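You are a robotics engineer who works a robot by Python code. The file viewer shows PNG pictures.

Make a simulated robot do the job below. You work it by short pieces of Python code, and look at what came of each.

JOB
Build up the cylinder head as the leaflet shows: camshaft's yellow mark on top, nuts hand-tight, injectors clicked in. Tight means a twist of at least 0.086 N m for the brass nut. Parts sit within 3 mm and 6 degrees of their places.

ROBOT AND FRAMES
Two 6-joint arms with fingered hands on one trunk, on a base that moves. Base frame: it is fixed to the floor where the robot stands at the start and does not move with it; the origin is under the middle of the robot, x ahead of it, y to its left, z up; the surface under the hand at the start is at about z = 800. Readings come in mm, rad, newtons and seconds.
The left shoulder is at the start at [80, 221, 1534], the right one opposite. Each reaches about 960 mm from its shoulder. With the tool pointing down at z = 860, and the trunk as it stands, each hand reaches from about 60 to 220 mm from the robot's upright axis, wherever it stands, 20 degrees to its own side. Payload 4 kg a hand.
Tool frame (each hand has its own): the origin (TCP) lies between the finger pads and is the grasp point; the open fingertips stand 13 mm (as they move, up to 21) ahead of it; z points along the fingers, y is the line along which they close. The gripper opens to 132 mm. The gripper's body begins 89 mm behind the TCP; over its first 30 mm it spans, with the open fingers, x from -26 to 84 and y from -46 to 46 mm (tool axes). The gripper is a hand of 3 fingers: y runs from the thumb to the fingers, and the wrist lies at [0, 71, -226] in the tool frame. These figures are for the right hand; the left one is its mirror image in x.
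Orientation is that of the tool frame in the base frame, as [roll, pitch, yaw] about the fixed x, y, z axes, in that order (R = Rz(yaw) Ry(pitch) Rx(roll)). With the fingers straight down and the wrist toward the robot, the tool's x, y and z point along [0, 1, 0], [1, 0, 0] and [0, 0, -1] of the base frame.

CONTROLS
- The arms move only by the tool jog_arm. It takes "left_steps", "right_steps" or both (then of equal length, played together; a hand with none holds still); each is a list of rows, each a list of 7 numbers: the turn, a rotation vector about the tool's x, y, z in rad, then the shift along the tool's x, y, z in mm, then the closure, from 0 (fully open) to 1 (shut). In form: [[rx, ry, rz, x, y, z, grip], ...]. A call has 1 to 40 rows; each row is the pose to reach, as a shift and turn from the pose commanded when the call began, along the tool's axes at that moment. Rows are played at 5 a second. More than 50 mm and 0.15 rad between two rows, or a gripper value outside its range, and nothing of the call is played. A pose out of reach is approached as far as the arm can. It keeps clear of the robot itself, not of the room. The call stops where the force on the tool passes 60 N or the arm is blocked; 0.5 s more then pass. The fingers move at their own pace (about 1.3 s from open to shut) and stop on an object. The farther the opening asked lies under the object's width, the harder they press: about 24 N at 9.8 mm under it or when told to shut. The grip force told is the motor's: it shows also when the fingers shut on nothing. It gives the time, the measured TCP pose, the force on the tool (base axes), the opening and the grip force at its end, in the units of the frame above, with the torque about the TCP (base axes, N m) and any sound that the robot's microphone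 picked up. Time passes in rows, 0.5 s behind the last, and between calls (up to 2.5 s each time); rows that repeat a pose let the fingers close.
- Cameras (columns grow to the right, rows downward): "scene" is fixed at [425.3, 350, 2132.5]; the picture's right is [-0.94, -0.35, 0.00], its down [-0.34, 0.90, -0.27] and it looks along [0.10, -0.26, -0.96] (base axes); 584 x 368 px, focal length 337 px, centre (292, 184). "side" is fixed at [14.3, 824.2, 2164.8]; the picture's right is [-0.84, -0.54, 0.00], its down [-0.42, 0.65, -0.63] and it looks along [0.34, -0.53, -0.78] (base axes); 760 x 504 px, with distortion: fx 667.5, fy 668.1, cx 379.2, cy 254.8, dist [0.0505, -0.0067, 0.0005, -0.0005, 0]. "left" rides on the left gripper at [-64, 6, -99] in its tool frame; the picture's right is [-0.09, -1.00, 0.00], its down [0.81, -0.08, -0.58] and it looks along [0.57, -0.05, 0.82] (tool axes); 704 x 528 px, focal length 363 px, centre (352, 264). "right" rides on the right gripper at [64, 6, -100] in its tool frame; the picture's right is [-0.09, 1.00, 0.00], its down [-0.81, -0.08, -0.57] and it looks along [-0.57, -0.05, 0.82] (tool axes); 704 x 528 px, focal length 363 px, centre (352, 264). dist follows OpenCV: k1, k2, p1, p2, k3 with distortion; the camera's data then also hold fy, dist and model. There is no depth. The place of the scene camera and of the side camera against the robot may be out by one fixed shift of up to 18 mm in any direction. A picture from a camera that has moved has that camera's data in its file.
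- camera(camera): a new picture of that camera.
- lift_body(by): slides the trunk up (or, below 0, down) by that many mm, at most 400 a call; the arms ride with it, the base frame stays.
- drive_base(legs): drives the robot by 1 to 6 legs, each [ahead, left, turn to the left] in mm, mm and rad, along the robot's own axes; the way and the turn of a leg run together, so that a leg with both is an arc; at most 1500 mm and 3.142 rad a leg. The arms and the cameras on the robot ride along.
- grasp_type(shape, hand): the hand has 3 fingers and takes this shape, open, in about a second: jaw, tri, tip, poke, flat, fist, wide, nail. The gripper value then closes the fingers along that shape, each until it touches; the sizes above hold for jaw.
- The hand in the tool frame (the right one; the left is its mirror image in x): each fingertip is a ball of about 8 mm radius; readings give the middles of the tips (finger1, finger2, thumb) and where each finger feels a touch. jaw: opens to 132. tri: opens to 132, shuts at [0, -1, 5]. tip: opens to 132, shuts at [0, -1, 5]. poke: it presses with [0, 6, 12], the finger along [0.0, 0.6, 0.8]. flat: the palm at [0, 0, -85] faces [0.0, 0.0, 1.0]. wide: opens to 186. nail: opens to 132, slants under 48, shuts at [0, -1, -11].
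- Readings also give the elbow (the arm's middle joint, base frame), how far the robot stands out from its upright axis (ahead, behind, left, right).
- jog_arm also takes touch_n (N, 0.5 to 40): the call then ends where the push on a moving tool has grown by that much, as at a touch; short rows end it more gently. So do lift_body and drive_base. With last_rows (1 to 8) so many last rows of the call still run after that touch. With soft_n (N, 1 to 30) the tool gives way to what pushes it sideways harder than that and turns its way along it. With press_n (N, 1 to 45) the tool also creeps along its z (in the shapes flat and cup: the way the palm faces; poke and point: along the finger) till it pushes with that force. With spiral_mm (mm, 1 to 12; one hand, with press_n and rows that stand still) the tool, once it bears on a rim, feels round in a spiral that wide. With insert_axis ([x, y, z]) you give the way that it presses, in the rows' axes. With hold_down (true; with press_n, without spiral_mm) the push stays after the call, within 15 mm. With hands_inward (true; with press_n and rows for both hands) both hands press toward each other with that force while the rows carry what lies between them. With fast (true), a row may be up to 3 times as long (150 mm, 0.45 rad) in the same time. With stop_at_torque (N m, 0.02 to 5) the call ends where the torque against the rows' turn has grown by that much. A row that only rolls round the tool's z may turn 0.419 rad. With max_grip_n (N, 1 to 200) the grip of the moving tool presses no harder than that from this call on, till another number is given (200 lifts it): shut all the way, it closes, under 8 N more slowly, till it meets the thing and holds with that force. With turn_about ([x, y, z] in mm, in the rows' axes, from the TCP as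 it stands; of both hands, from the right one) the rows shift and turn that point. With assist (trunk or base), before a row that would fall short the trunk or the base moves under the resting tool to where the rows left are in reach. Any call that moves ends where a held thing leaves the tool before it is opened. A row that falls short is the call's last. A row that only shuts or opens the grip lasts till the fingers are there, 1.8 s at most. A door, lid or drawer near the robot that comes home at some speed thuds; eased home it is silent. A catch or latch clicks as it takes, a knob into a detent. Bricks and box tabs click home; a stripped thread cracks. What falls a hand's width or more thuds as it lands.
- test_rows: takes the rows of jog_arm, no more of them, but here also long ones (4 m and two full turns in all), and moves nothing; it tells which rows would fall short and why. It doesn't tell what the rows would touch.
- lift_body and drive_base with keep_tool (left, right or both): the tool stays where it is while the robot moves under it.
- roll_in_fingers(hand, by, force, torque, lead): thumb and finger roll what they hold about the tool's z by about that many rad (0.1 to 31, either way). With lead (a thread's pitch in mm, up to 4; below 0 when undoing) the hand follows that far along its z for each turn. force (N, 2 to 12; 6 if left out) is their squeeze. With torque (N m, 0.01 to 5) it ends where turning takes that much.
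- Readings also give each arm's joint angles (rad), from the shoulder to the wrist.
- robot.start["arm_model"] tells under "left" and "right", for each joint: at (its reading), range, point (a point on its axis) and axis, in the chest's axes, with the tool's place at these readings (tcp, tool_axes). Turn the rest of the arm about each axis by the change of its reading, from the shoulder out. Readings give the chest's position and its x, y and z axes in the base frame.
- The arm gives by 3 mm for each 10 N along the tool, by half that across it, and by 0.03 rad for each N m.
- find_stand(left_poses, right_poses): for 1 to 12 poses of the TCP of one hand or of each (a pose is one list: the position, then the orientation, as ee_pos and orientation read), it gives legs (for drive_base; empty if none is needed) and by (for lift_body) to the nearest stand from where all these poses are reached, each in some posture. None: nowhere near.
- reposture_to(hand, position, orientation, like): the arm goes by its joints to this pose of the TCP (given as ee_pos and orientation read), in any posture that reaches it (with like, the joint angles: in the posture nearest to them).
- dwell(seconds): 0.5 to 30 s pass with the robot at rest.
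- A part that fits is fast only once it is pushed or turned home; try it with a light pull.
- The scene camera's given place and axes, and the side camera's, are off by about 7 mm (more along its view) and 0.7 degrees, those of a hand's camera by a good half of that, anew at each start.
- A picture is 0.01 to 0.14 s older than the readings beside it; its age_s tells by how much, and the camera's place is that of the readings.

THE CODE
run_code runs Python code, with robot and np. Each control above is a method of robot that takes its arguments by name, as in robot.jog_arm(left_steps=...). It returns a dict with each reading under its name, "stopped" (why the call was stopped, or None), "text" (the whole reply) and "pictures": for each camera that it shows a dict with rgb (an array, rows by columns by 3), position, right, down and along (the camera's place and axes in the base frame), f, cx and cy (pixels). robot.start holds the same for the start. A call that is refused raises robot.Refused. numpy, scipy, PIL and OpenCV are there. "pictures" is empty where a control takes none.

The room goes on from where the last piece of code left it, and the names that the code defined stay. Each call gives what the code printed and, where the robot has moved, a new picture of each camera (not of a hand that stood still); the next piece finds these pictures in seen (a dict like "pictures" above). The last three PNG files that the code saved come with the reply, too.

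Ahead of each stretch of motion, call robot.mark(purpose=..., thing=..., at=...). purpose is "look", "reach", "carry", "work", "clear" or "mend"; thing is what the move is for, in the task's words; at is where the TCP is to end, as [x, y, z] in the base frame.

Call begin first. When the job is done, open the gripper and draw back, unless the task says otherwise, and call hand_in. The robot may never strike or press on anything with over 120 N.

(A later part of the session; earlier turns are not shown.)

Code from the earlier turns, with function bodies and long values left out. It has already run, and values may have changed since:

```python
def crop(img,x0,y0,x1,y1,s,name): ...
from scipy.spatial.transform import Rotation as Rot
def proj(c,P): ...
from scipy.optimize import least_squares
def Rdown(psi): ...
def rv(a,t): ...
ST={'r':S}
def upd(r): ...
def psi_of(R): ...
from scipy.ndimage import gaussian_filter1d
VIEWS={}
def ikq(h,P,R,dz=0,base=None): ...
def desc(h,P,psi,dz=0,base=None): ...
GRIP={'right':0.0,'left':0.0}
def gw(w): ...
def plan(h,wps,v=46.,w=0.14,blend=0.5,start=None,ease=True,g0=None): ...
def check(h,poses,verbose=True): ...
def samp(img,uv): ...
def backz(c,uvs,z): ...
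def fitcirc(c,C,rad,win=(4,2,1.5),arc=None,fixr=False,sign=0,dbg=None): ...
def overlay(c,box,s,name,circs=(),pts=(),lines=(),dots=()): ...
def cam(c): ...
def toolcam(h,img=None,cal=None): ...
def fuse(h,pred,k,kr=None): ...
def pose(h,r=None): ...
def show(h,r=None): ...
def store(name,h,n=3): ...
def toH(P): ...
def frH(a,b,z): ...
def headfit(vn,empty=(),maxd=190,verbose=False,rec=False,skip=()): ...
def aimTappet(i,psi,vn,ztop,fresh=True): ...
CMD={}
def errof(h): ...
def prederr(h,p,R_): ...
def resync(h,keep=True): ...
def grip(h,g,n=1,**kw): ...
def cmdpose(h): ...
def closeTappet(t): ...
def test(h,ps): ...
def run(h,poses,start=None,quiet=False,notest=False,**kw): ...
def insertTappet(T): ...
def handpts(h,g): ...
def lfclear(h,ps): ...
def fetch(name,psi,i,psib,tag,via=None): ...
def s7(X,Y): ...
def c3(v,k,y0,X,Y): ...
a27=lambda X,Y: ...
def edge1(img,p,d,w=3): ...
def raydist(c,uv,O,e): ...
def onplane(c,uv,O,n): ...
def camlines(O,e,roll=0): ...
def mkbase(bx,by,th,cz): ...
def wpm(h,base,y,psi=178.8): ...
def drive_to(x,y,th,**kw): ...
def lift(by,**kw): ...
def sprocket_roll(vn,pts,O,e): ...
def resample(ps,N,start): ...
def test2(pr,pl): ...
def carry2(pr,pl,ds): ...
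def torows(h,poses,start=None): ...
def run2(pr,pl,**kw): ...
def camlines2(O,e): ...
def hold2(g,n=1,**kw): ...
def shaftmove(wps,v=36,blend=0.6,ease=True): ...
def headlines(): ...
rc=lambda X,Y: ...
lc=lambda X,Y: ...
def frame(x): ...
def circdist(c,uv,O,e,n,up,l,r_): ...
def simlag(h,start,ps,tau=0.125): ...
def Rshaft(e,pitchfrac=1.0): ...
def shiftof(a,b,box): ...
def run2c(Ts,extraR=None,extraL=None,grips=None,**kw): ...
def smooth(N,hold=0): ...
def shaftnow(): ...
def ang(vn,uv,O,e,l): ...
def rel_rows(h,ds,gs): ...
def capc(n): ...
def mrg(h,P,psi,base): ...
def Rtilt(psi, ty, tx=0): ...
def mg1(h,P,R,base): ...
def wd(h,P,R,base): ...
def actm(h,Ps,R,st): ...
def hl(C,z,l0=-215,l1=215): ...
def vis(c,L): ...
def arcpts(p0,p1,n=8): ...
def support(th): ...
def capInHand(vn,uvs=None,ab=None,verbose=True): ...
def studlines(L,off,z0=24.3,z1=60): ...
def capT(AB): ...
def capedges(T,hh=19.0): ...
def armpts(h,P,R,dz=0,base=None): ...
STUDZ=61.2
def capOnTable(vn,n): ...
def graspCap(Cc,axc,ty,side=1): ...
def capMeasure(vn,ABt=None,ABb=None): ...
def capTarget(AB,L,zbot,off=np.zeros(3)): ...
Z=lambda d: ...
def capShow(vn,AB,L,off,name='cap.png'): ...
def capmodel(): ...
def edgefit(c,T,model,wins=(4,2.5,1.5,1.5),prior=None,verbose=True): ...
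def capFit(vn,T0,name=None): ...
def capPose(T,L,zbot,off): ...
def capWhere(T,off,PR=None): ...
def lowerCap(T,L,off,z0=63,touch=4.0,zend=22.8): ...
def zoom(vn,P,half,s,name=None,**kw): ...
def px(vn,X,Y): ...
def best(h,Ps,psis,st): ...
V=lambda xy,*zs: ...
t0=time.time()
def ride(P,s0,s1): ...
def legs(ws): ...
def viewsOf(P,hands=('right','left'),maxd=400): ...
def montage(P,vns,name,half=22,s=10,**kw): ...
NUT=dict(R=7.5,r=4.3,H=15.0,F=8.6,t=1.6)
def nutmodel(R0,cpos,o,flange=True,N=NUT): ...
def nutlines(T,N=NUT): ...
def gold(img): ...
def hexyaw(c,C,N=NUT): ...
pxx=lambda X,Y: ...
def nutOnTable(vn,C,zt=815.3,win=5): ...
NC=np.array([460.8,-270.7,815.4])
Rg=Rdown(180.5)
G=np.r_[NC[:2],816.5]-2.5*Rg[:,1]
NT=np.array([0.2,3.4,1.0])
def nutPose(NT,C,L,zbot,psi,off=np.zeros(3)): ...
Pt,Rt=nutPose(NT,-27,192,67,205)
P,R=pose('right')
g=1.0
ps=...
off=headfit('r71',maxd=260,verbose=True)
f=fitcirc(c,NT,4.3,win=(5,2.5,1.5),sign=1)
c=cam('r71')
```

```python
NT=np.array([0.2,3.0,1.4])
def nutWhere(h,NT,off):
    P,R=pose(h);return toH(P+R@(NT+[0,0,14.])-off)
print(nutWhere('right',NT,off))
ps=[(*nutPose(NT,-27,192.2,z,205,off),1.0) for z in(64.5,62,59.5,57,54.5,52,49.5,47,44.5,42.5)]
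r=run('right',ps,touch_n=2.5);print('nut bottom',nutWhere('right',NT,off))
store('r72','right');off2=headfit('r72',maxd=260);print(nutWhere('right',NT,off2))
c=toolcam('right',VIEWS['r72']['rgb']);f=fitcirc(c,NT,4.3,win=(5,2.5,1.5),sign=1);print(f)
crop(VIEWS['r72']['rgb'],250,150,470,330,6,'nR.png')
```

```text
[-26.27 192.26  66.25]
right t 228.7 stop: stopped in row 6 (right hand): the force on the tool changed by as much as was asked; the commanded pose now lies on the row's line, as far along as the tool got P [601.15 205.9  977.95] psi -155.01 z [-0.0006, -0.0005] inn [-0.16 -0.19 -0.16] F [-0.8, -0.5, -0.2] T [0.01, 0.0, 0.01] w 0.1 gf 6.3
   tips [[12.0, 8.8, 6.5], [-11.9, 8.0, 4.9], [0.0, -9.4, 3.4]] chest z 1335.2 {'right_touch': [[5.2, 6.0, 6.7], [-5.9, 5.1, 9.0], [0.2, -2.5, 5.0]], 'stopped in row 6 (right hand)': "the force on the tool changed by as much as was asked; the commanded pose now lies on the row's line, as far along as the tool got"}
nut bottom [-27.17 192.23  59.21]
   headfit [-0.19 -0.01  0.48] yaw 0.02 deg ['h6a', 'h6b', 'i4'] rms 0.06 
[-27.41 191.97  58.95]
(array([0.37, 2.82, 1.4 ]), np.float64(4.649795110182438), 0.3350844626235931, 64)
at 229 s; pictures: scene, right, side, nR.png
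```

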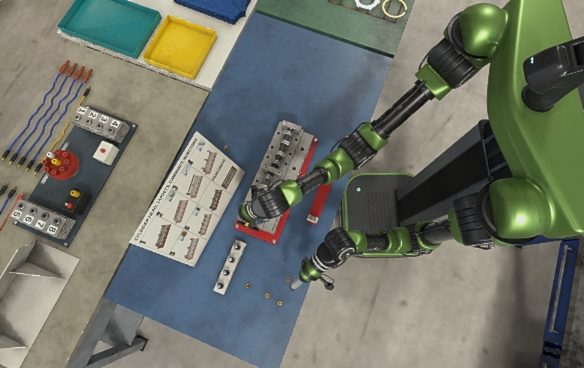

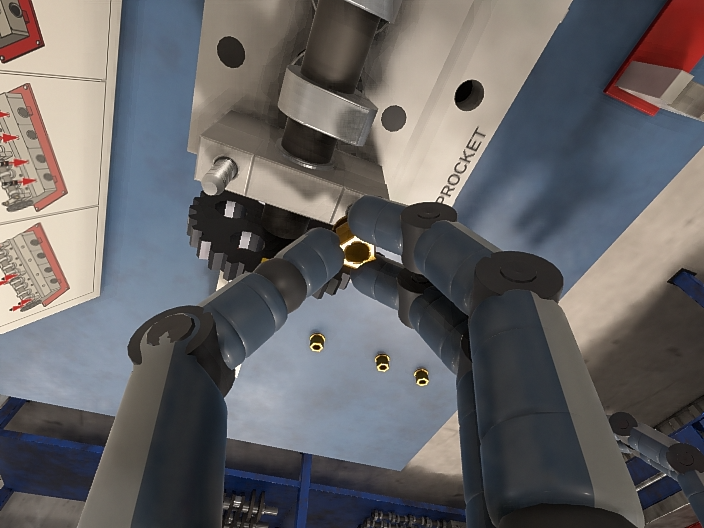

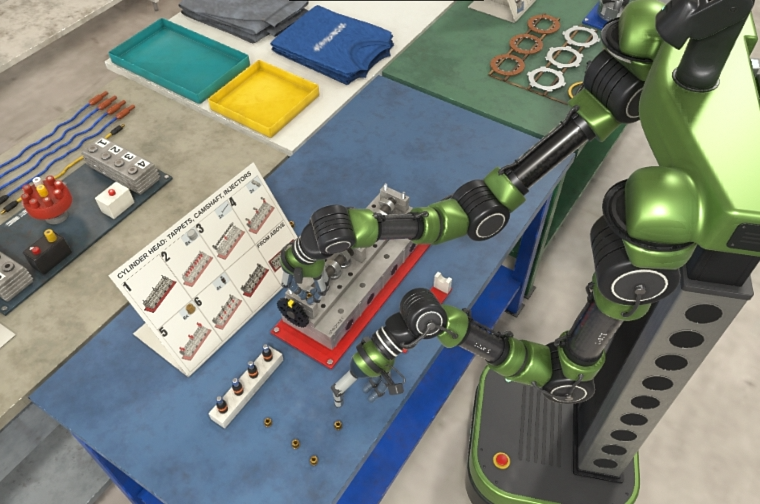

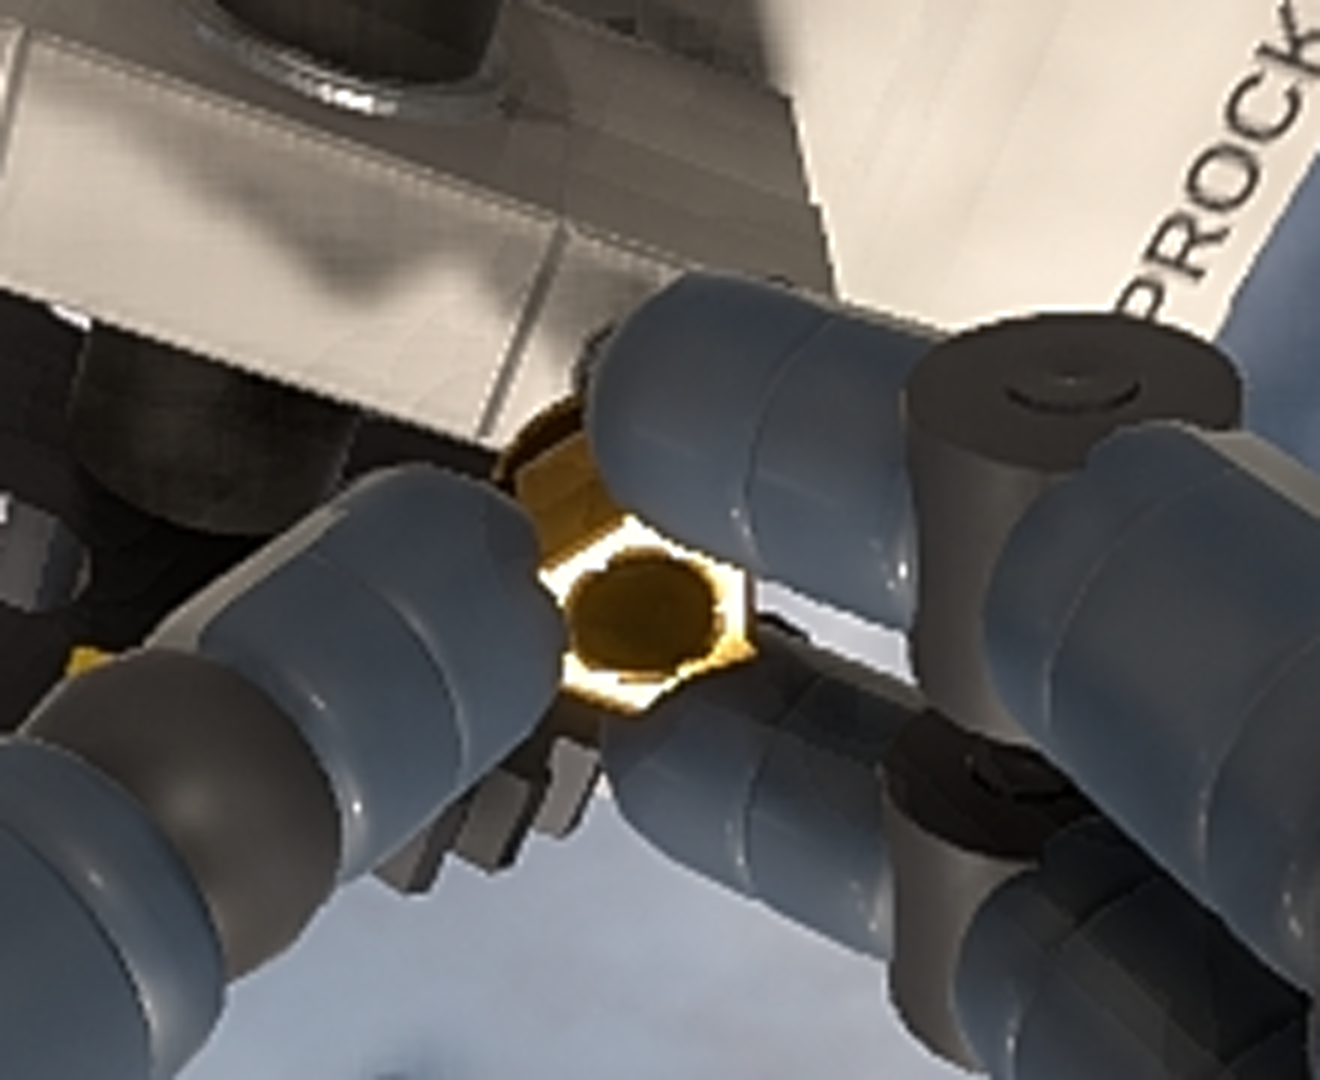

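```python
robot.mark(purpose='work',thing='brass nut',at=[601,206,962])
rows=[[0,0,a,0,0,0,1.0] for a in(0,0.1,0.3,0.5,0.7,0.9,1.05)]
print(robot.test_rows(right_steps=rows)['text'][:200])
r=upd(robot.jog_arm(right_steps=rows,press_n=3,turn_about=[0.2,2.8,0]));resync('right');show('right');print(r['text'][:400])
store('r73','right');off2=headfit('r73',maxd=260);print(nutWhere('right',NT,off2 if off2 is not None else off))
c=toolcam('right',VIEWS['r73']['rgb']);f=fitcirc(c,NT,4.3,win=(5,2.5,1.5),sign=1);print(f)
crop(VIEWS['r73']['rgb'],250,150,470,330,6,'nR.png')
```

```text
every row is in reach
right fingertips at the last pose, as now bent (base frame): [[587.0, 201.0, 973.0], [602.0, 220.0, 973.0], [609.0, 200.0, 975.0]]
right t 230.7 stop: None P [602.03 202.78 971.86] psi 144.84 z [-0.0009, 0.0007] inn [ 0.94  0.05 -0.5 ] F [-0.9, 0.2, 0.2] T [0.01, 0.05, 0.01] w 0.1 gf 3.8
   tips [[12.3, 8.4, 4.8], [-11.5, 7.2, 4.6], [0.0, -9.4, 3.4]] chest z 1335.3 {'right_touch': [[7.2, 5.7, 7.1], [-5.5, 5.1, 5.7], [0.0, -3.0, 6.0]]}
clock: 230.7
left_ee_pos: [386.9, 342.3, 951.8]
left_orientation: [-2.759, -0.003, -0.476]
left_ft_force: [-0.2, -0.2, 0.2]
left_ft_torque: [0.0, -0.03, 0.02]
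left_grip_width: 54.2
left_grip_force: 0.0
left_shape: jaw
left_fingertips: [[-11.8, 35.2, 5.0], [12.1, 35.0, 4.7], [0.2, -36.6, 3.3]]
left_joint angles: [0.112, -0.031, 0.0, 2.258, -0.555, -1.278, -2.644]
left_elbow: [55.0, 67.9, 955.4]
rig
   headfit [-0.05 -0.95 -0.18] yaw -0.03 deg ['h5a', 'h6a', 'h6b', 'i4'] rms 0.08 
[-26.63 192.84  53.52]
(array([0.43, 3.17, 1.4 ]), np.float64(4.493573336154054), 0.2649885747040291, 58)
at 231 s; pictures: scene, right, side, nR.png
```

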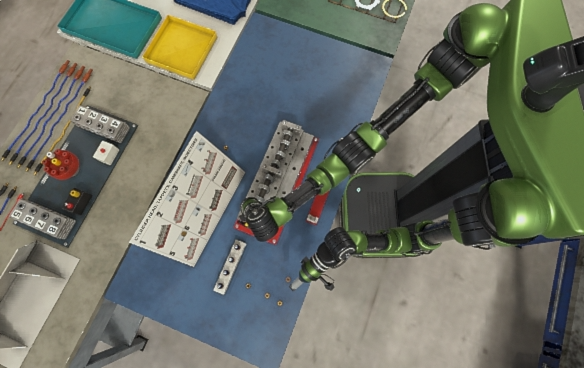

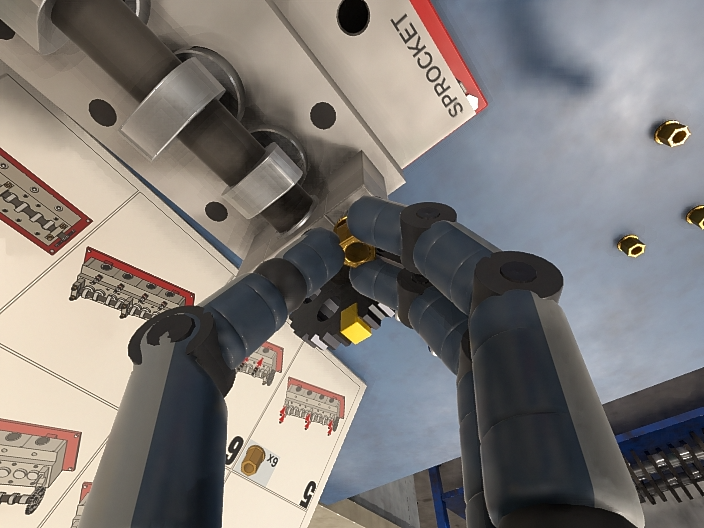

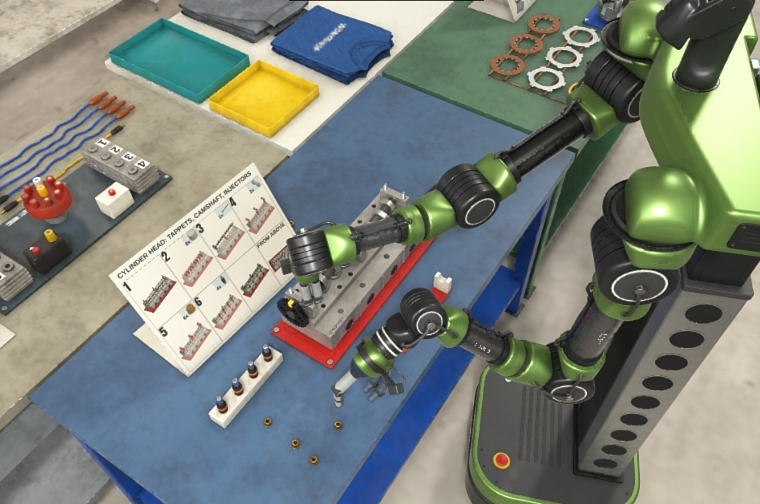

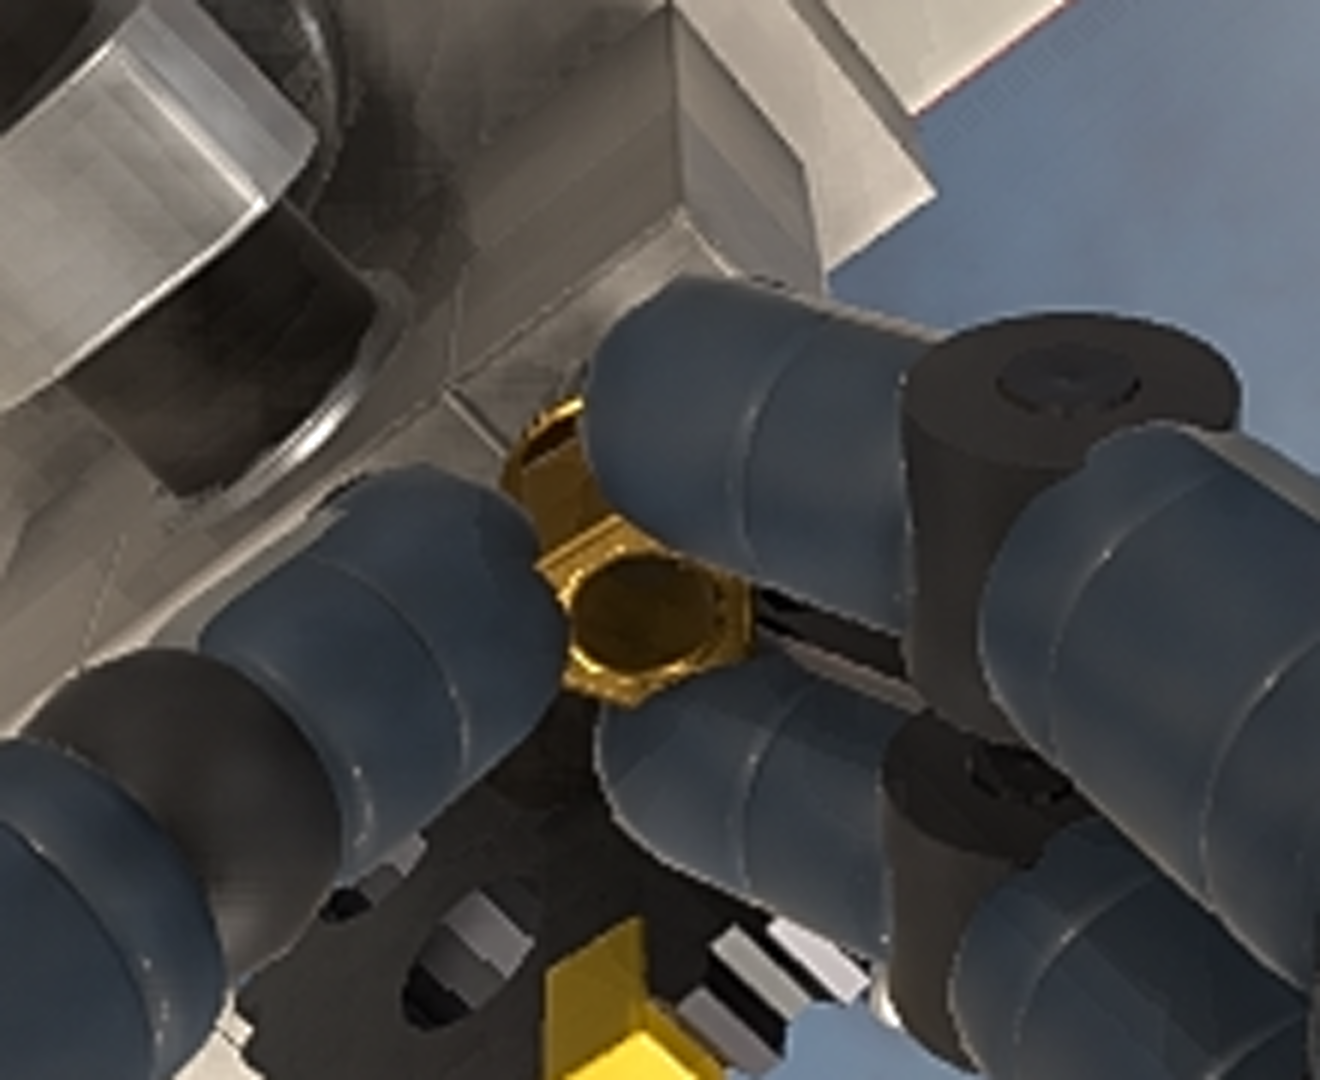

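```python
rows=[[0,0,-a,0,0,0,1.0] for a in(0.1,0.3,0.5,0.7,0.9,1.05,1.05,1.05)]
r=upd(robot.jog_arm(right_steps=rows,press_n=3,turn_about=[0.2,2.9,0]));resync('right');show('right');print([l for l in r['text'].split('\n') if not l.startswith(('left','right_'))])
store('r74','right');off2=headfit('r74',maxd=260);print(nutWhere('right',NT,off2 if off2 is not None else off))
c=toolcam('right',VIEWS['r74']['rgb']);f=fitcirc(c,NT,4.3,win=(5,2.5,1.5),sign=1);print(f)
crop(VIEWS['r74']['rgb'],250,150,470,330,6,'nR.png')
```

```text
right t 232.5 stop: None P [602.   206.13 964.86] psi -154.94 z [-0.0002, 0.0011] inn [0.04 0.96 1.85] F [-2.1, -0.1, 2.5] T [0.03, 0.05, -0.06] w 0.5 gf 6.4
   tips [[12.3, 8.4, 4.8], [-12.2, 6.1, 4.8], [0.0, -9.4, 3.4]] chest z 1335.5 {'left_mean force': [0.56, -0.45, -0.08], 'right_mean force': [-2.32, 1.35, 1.76], 'right_touch': [[7.2, 5.9, 6.2], [-7.3, 4.6, 7.3], [-1.6, -2.6, 4.2]]}
['clock: 232.5', "right joints allow a turn about the tool's z of: [1.222, -0.349]", 'trunk travel left (down, up): [-588.0, 252.0]', 'robot x, y, heading: [41.9, -176.8, 0.375]', 'stands out: [720.0, 290.0, 399.0, 319.0]', 'chest position: [39.8, -174.7, 1335.5]', 'chest axes: [[0.9313, 0.3642, -0.002], [-0.3642, 0.9313, -0.0012], [0.0014, 0.0018, 1.0]]']
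   headfit [ 0.17 -0.02 -1.08] yaw -0.10 deg ['h6a', 'h6b', 'i4'] rms 0.05 
[-26.91 192.24  47.41]
(array([0.53, 2.89, 1.4 ]), np.float64(4.449748194341262), 0.32272003820330325, 59)
at 233 s; pictures: scene, right, side, nR.png
```

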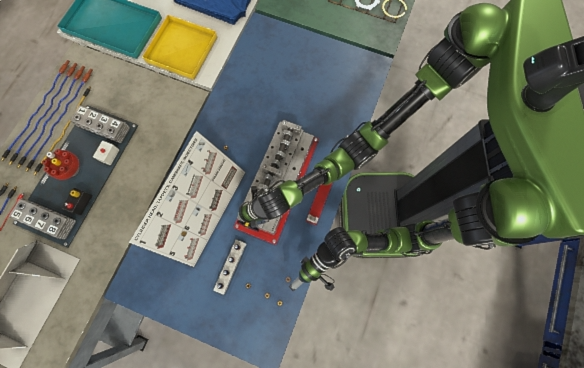

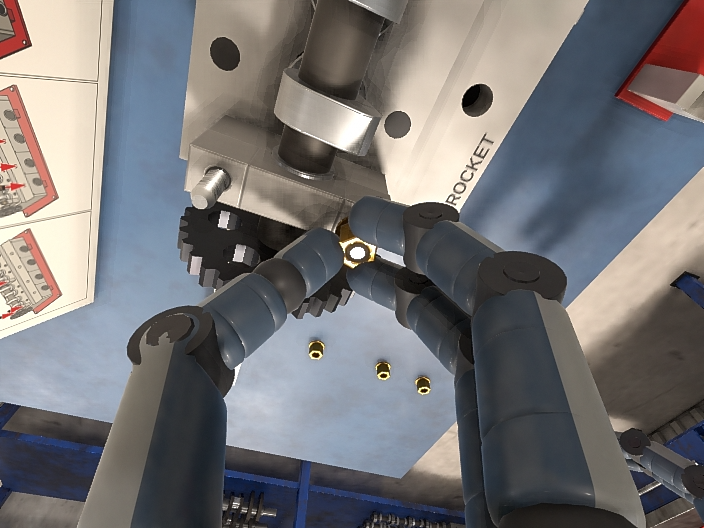

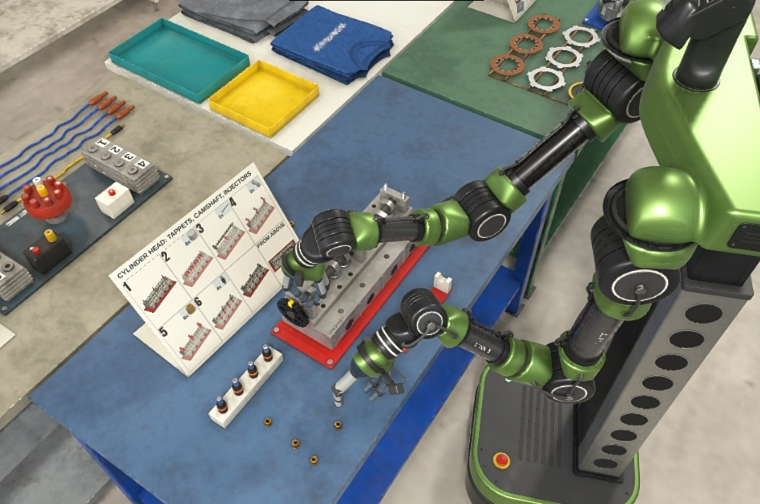

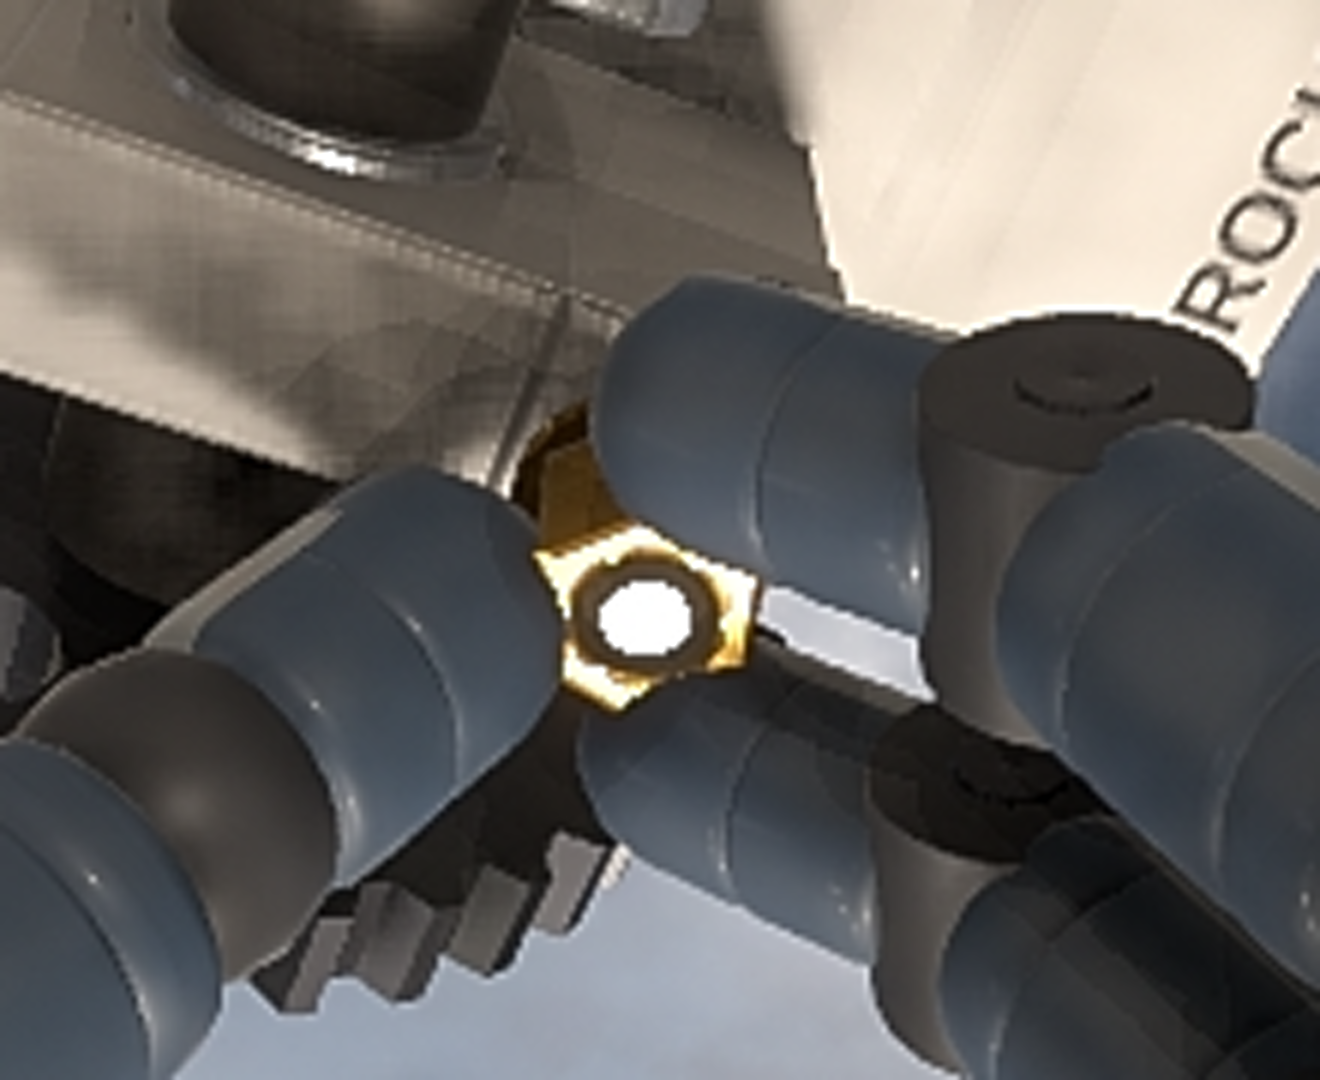

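```python
def brief(r): print([l for l in r['text'].split('\n') if not l.startswith(('left_','right_','trunk','robot x','stands','chest'))])
r=upd(robot.roll_in_fingers(hand='right',by=3.1,force=6,torque=0.11,lead=1.25));brief(r);resync('right');show('right')
store('r75','right');off2=headfit('r75',maxd=260);print(nutWhere('right',NT,off2 if off2 is not None else off))
crop(VIEWS['r75']['rgb'],250,150,470,330,6,'nR.png')
```

```text
['clock: 258.8', 'fingers rolled: 3.107', 'strokes: 4']
right t 258.8 stop: None P [599.26 204.39 965.3 ] psi 177.91 z [-0.0073, -0.0059] inn [ 0.73 -0.75 -1.  ] F [-0.7, -1.1, 1.2] T [0.0, 0.02, -0.02] w 6.7 gf 0.0
   tips [[12.3, 7.1, 3.7], [-11.7, 7.7, 4.7], [0.6, -14.1, 2.8]] chest z 1336.0 {'left_mean force': [-0.01, 0.08, 0.08], 'right_mean force': [0.23, -0.39, 0.18], 'right_touch': [[6.2, 3.8, 5.8], [-4.5, 4.0, 6.2], [-0.2, -5.7, 2.9]], 'fingers rolled': 3.107, 'strokes': 4}
   headfit [-0.05 -0.19  0.35] yaw -0.07 deg ['h6a', 'h6b', 'i4'] rms 0.07 
[-29.92 191.87  46.45]
at 259 s; pictures: scene, right, side, nR.png
```

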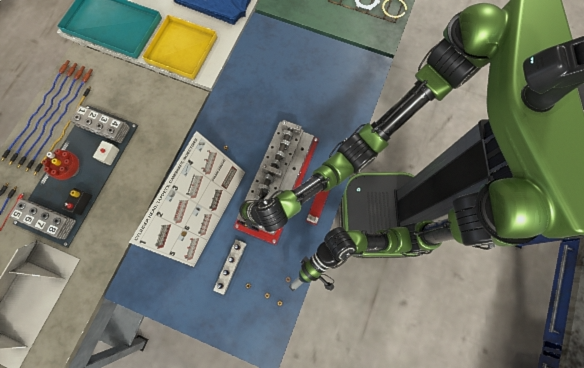

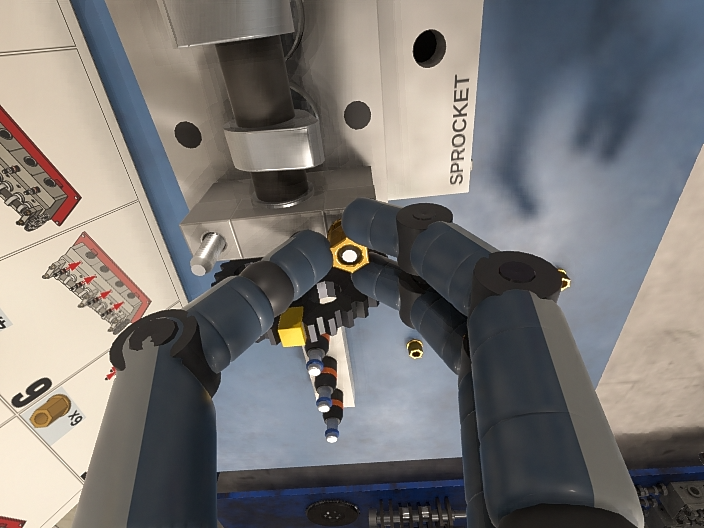

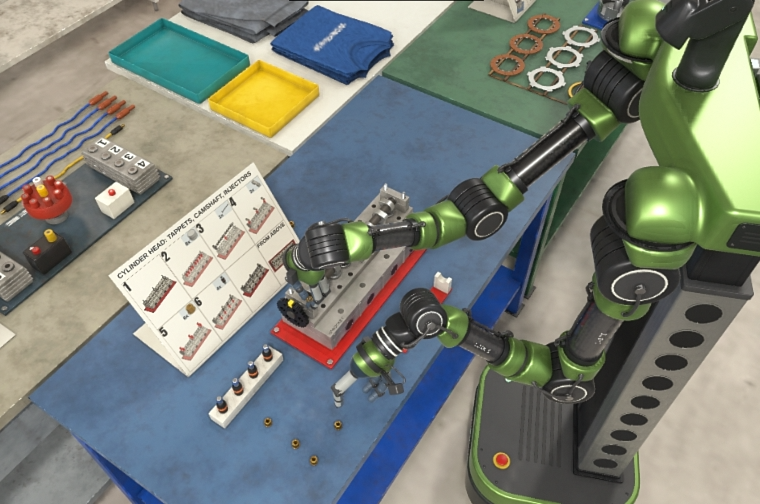

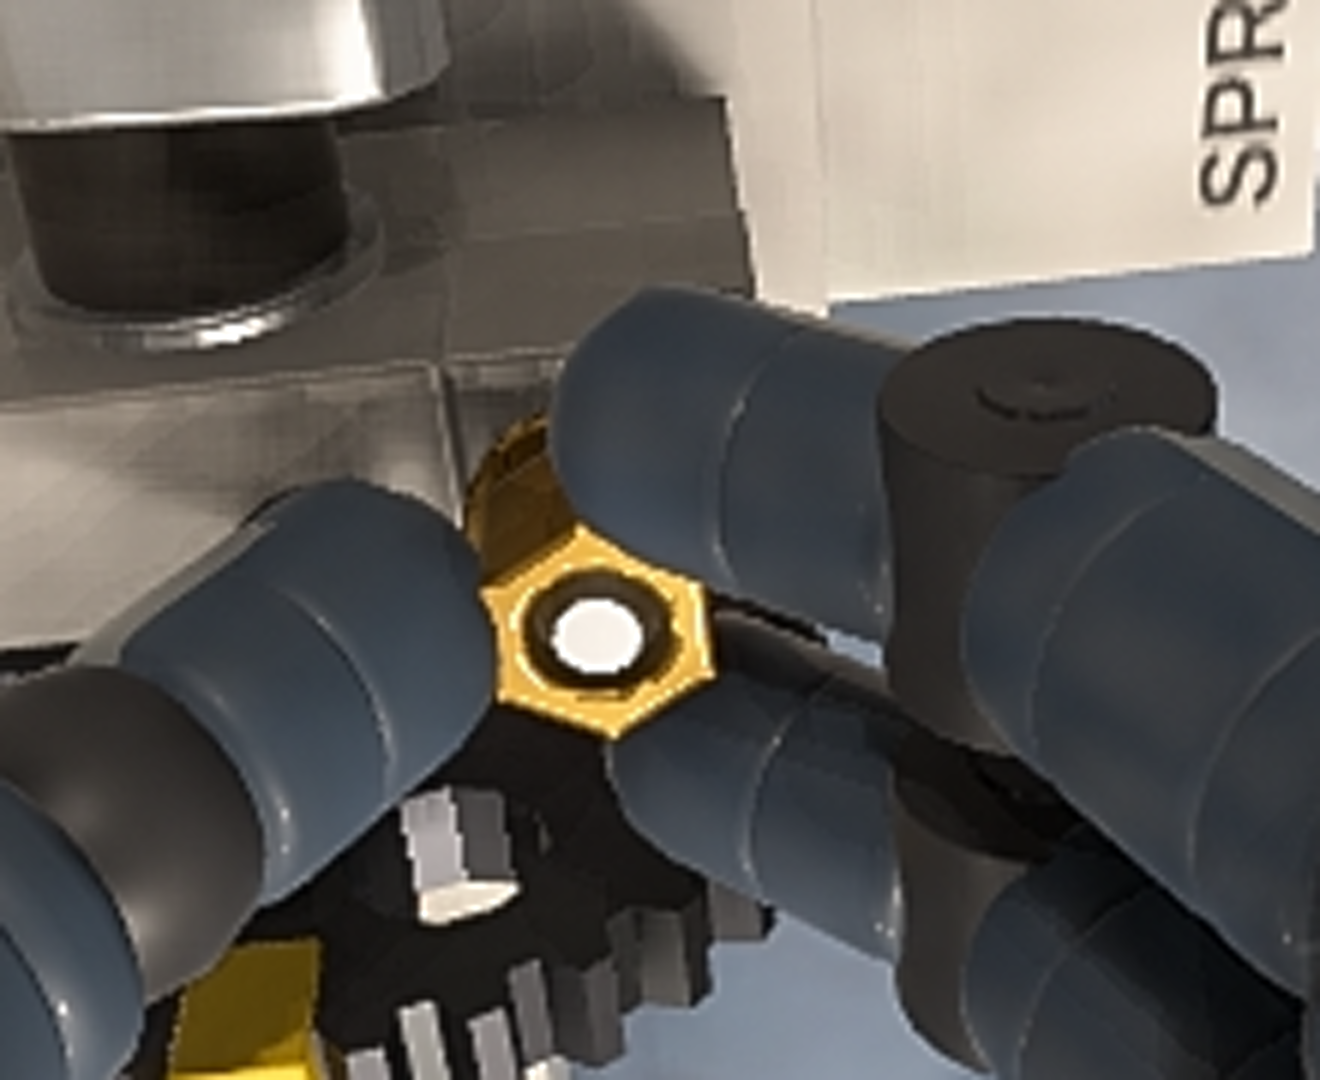

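```python
def hexfit(c,C,psi,N=NUT,wins=(2.5,1.5,1.2),use=None):
    """top hexagon on the level plane z=C[2] of camera c's frame: bright inside. Returns centre, turn, used points"""
    C=np.array(C,float);img=c['rgb'];zs=c.get('zsign',1)
    for wn in wins:
        X=[];Nn=[]
        for k in range(6):
            a=np.radians(psi+60*k);n=np.array([np.cos(a),np.sin(a),0]);t=np.array([-n[1],n[0],0])
            for s in np.linspace(-2.9,2.9,7): X.append(6.5*n+s*t);Nn.append(n)
        X=np.array(X);Nn=np.array(Nn);uv=proj(c,C+X);tg=proj(c,C+X+0.05*np.c_[-Nn[:,1],Nn[:,0],Nn[:,2]])-uv
        nr=np.c_[tg[:,1],-tg[:,0]];nr/=np.linalg.norm(nr,axis=1)[:,None];nr*=np.sign(((uv-proj(c,C))*nr).sum(1))[:,None]
        t=np.arange(-wn-1,wn+1.01,0.125);v=samp(img,uv[:,None,:]+t[None,:,None]*nr[:,None,:]);v=v[...,0]+0.5*v[...,1]-0.5*v[...,2]
        g=-gaussian_filter1d(v,4,axis=1,order=1);g[:,:8]=-1;g[:,-8:]=-1;k=g.argmax(1);e=uv+t[k][:,None]*nr;st=g.max(1)
        ok=(st>0.3*np.median(st))&(k>8)&(k<len(t)-9)
        Q=backz(c,e[ok],C[2])[:,:2];kk=np.repeat(np.arange(6),7)[ok]
        def f(x):
            a=np.radians(x[2]+60*kk);d=(Q[:,0]-x[0])*np.cos(a)+(Q[:,1]-x[1])*np.sin(a)-x[3];return np.r_[d,(x[3]-6.5)*1.0]
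        s=least_squares(f,[C[0],C[1],psi,6.5],loss='cauchy',f_scale=0.12);C[:2]=s.x[:2];psi=s.x[2]
    return C,psi%60,s.x[3],float(np.median(np.abs(s.fun))),int(ok.sum())
def nutOnStud(vn,C,L,ztop,off=None,name=None):
    """stud tip (known height) gives the axis; the hexagon's centre on that axis gives the nut's height"""
    c=cam(vn);off=np.zeros(3) if off is None else off
    S=fitcirc(c,frH(C,L,STUDZ)+off,2.6,win=(5,2,1.5),sign=-1);G=np.r_[S[0][:2],frH(C,L,ztop)[2]+off[2]]
    best=None
    for p0 in(0,15,30,45):
        h=hexfit(c,G,p0)
        if best is None or (h[3]/h[4]<best[3]/best[4]): best=h
    cp=c['position'];d=best[0]-cp;k=((S[0]-cp)[:2]@d[:2])/(d[:2]@d[:2]);Q=cp+k*d
    print(vn,'stud',np.round(toH(S[0]-off),2),'r %.2f'%S[1],'| stud stands out %.2f'%(S[0][2]-Q[2]),'side %.2f'%np.linalg.norm((Q-S[0])[:2]),'flats %.1f af %.2f res %.2f n %d'%(best[1],2*best[2],best[3],best[4]))
    if name:
        a=np.radians(best[1]+30+np.arange(0,361,60));zoom(vn,Q,24,16,name,lines=[Q+7.5*np.c_[np.cos(a),np.sin(a),0*a]],circs=[(S[0],S[1])])
    return S[0],S[0][2]-Q[2],best[1]
nutOnStud('r74',-27,192,61.2,np.array([.17,0,-1.08]),'a.png');nutOnStud('r75',-27,192,61.2,off2,'b.png')
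```

```text
r74 stud [-26.88 192.25  61.2 ] r 2.62 | stud stands out -0.23 side 0.11 flats 14.3 af 12.23 res 0.02 n 11
r75 stud [-26.95 192.28  61.2 ] r 2.56 | stud stands out -0.04 side 0.11 flats 59.6 af 12.35 res 0.03 n 26
at 259 s; pictures: a.png, b.png
```

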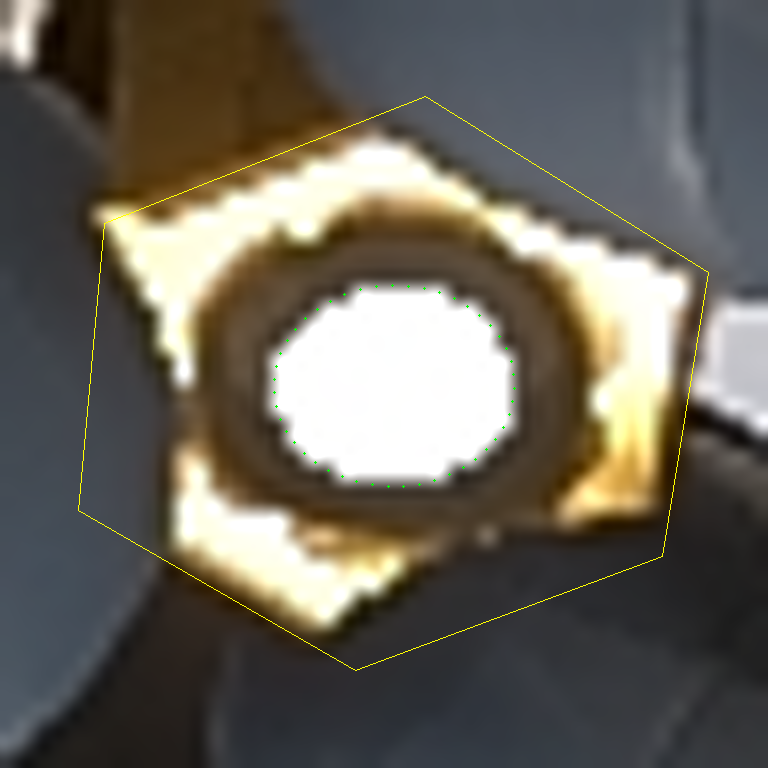

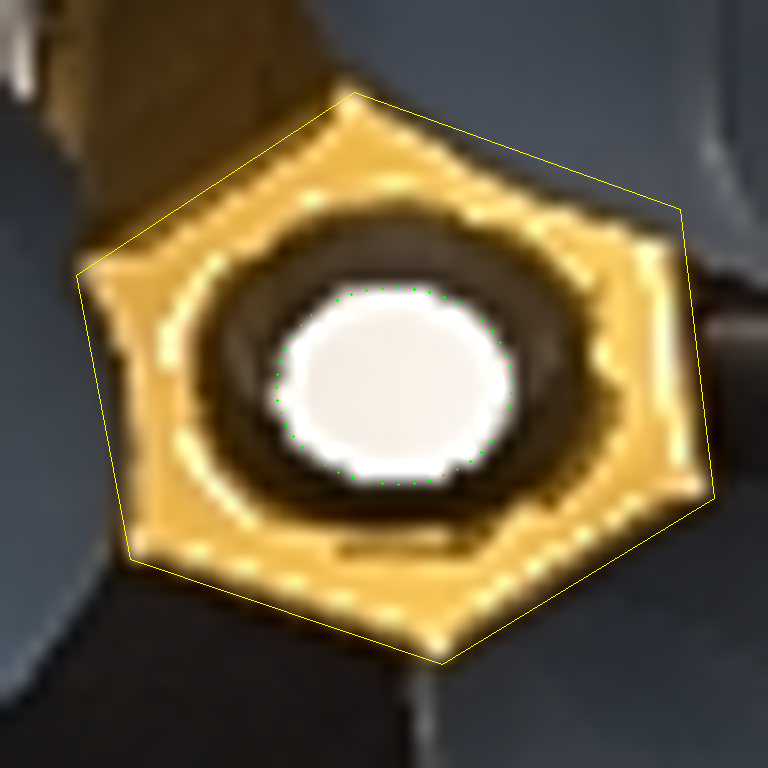

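```python
YN=2.7
def spose(S,psi,ztop,yn=None):
    R=Rdown(psi);return np.r_[S[:2],ztop+1.0]-R@[0,YN if yn is None else yn,0],R
def arcrows(S,a,b,z0,z1,g,step):
    n=int(np.ceil(abs(np.radians(b-a))/step));w=np.ones(n)
    return [(*spose(S,a+(b-a)*t,z0+(z1-z0)*t),g) for t in np.cumsum(w)/w.sum()]
S,out,fl=nutOnStud('r75',-27,192,61.2,off2);zt=S[2]-out
P,R=pose('right');GO=gw(21)
ps=[(P,R,GO)]+arcrows(S,psi_of(R)%360,212,zt,zt,GO,0.3);ps.append((*ps[-1][:2],1.0))
t0=ST['r']['clock'];r=run('right',ps,max_grip_n=8);print('time',r['clock']-t0)
store('r76','right')
ps=arcrows(S,212,140,zt,zt-0.25,1.0,0.26);check('right',ps)
t0=ST['r']['clock'];r=run('right',ps,press_n=2.5);print('time',r['clock']-t0)
store('r77','right');off2=headfit('r77',maxd=260)
S,out,fl=nutOnStud('r77',-27,192,61.2,off2,'b.png');nutOnStud('r76',-27,192,61.2,off2,'a.png')
```

```text
r75 stud [-26.95 192.28  61.2 ] r 2.56 | stud stands out -0.04 side 0.11 flats 59.6 af 12.35 res 0.03 n 26
Traceback (most recent call last):
  File "code137", line 10, in <module>
    t0=ST['r']['clock'];r=run('right',ps,max_grip_n=8);print('time',r['clock']-t0)
                          ~~~^^^^^^^^^^^^^^^^^^^^^^^^^
  File "code43", line 10, in run
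    r=_run(h,poses,quiet=quiet,**kw)
  File "code40", line 32, in run
    r=upd(robot.jog_arm(**{h+'_steps':rows},**kw)); GRIP[h]=rows[-1][6]
          ~~~~~~~~~~~~~^^^^^^^^^^^^^^^^^^^^^^^^^^
Refused: row 2 steps farther than a row can; nothing moved
at 259 s; pictures: scene, side
```

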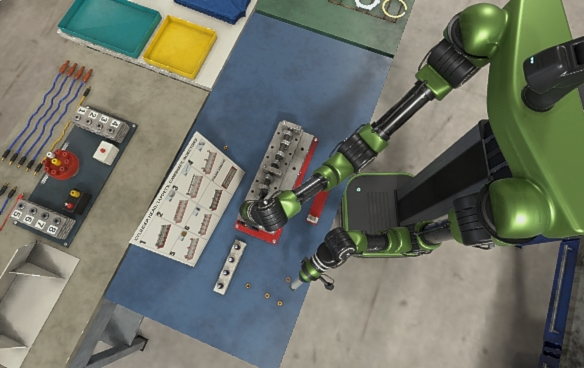

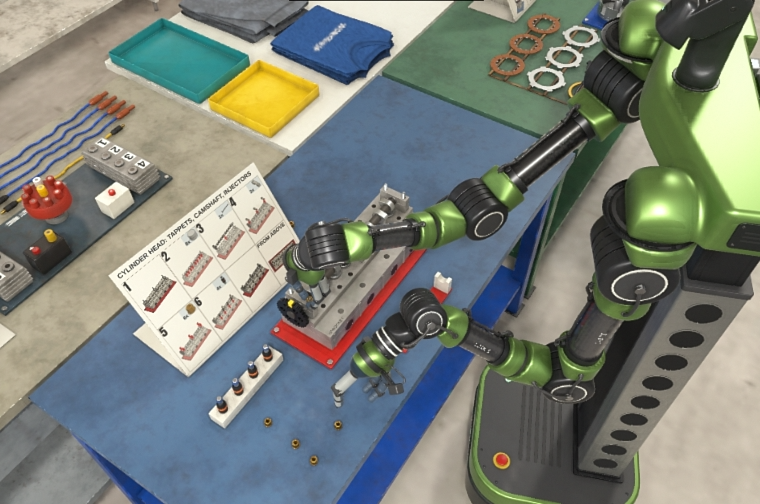

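```python
def turnrun(h,seq,S=None,ztcp=None,yn=None,quiet=False,xn=0.0,**kw):
    """seq: (psi or None, aligned?, dz down, grip). Rolls about the nut's axis; 'aligned' rows also move that axis onto S and level the tool"""
    yn=YN if yn is None else yn
    P,R=pose(h);Pc,Rc=CMD[h];p=np.array([xn,yn,0.]);p0=psi_of(R);rows=[]
    if S is not None:
        Q=np.r_[S[:2],ztcp if ztcp is not None else P[2]];sh=R.T@(Q-(P+R@p));Rf=R.T@Rdown(p0)
    for psi,al,dz,g in seq:
        th=0 if psi is None else -np.radians((psi-p0+180)%360-180)
        al=al and S is not None
        Rr=(Rf if al else np.eye(3))@rv([0,0,1],th);s=(sh if al else np.zeros(3))+[0,0,dz]
        rows.append([*map(float,Rot.from_matrix(Rr).as_rotvec()),*map(float,s),float(g)])
    t0=ST['r']['clock']
    r=upd(robot.jog_arm(**{h+'_steps':rows},turn_about=[float(x) for x in p],**kw));GRIP[h]=rows[-1][6]
    if r['stopped'] or any(a in kw for a in('soft_n','press_n')) or any('out of reach' in k for k in r): resync(h)
    else:
        Rn=Rc@Rr;CMD[h]=(Pc+Rc@(p+s)-Rn@p,Rn);Rb=R@Rr;fuse(h,(P+R@(p+s)-Rb@p,Rb),np.full(3,0.35))
    if not quiet: show(h);print('   took %.1f s'%(r['clock']-t0))
    return r
def ramp(a,b,step,first=None):
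    """angles from a to b (deg) in steps of at most step rad; the first step at most 'first'"""
    out=[];s=np.sign(b-a)
    if first: a=a+s*min(abs(b-a),np.degrees(first));out.append(a)
    n=int(np.ceil(abs(np.radians(b-a))/step-1e-6));return out+[a+(b-a)*(i+1)/n for i in range(n)]
p0=psi_of(pose('right')[1])%360
seq=[(None,0,0,GO)]+[(a,1,0,GO) for a in ramp(p0,212,0.3,0.13)]+[(212,1,0,1.0)]
r=turnrun('right',seq,S,zt+1.0,max_grip_n=8);store('r76','right')
r=turnrun('right',[(a,0,0,1.0) for a in ramp(212,140,0.26)],press_n=2.5)
store('r77','right');off2=headfit('r77',maxd=260)
S,out,fl=nutOnStud('r77',-27,192,61.2,off2,'b.png');nutOnStud('r76',-27,192,61.2,off2,'a.png')
```

```text
right t 261.6 stop: None P [601.48 206.31 965.56] psi -148.10 z [-0.0002, -0.002] inn [ 0.2   0.92 -0.45] F [0.3, 0.9, -0.1] T [-0.01, 0.01, 0.01] w 5.1 gf 8.2
   tips [[11.8, 10.9, 5.2], [-12.1, 11.1, 4.6], [0.5, -10.1, 4.6]] chest z 1335.9 {'right_touch': [[6.5, 8.0, 5.1], [-7.4, 7.0, 4.8], [-0.2, -4.4, 4.3]]}
   took 2.8 s
right t 263.3 stop: None P [601.17 203.03 963.4 ] psi 139.99 z [-0.0001, -0.0017] inn [-0.3  -0.64  0.61] F [-1.1, -3.6, 2.6] T [-0.02, 0.05, 0.06] w 5.0 gf 7.9
   tips [[11.5, 8.1, 3.7], [-11.6, 10.4, 4.9], [0.5, -10.1, 4.6]] chest z 1334.2 {'right_touch': [[6.3, 7.7, 9.8], [-6.5, 8.0, 8.7], [-0.5, -3.1, 3.7]]}
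   took 1.7 s
   headfit [-0.22  0.31 -0.36] yaw 0.02 deg ['h5a', 'h6a', 'h6b', 'i4'] rms 0.08 
r77 stud [-26.61 192.36  61.2 ] r 2.53 | stud stands out 0.72 side 0.13 flats 8.2 af 13.05 res 0.05 n 31
r76 stud [-27.28 192.42  61.2 ] r 2.59 | stud stands out 0.24 side 0.23 flats 1.5 af 12.49 res 0.04 n 29
at 263 s; pictures: scene, right, side, b.png, a.png
```

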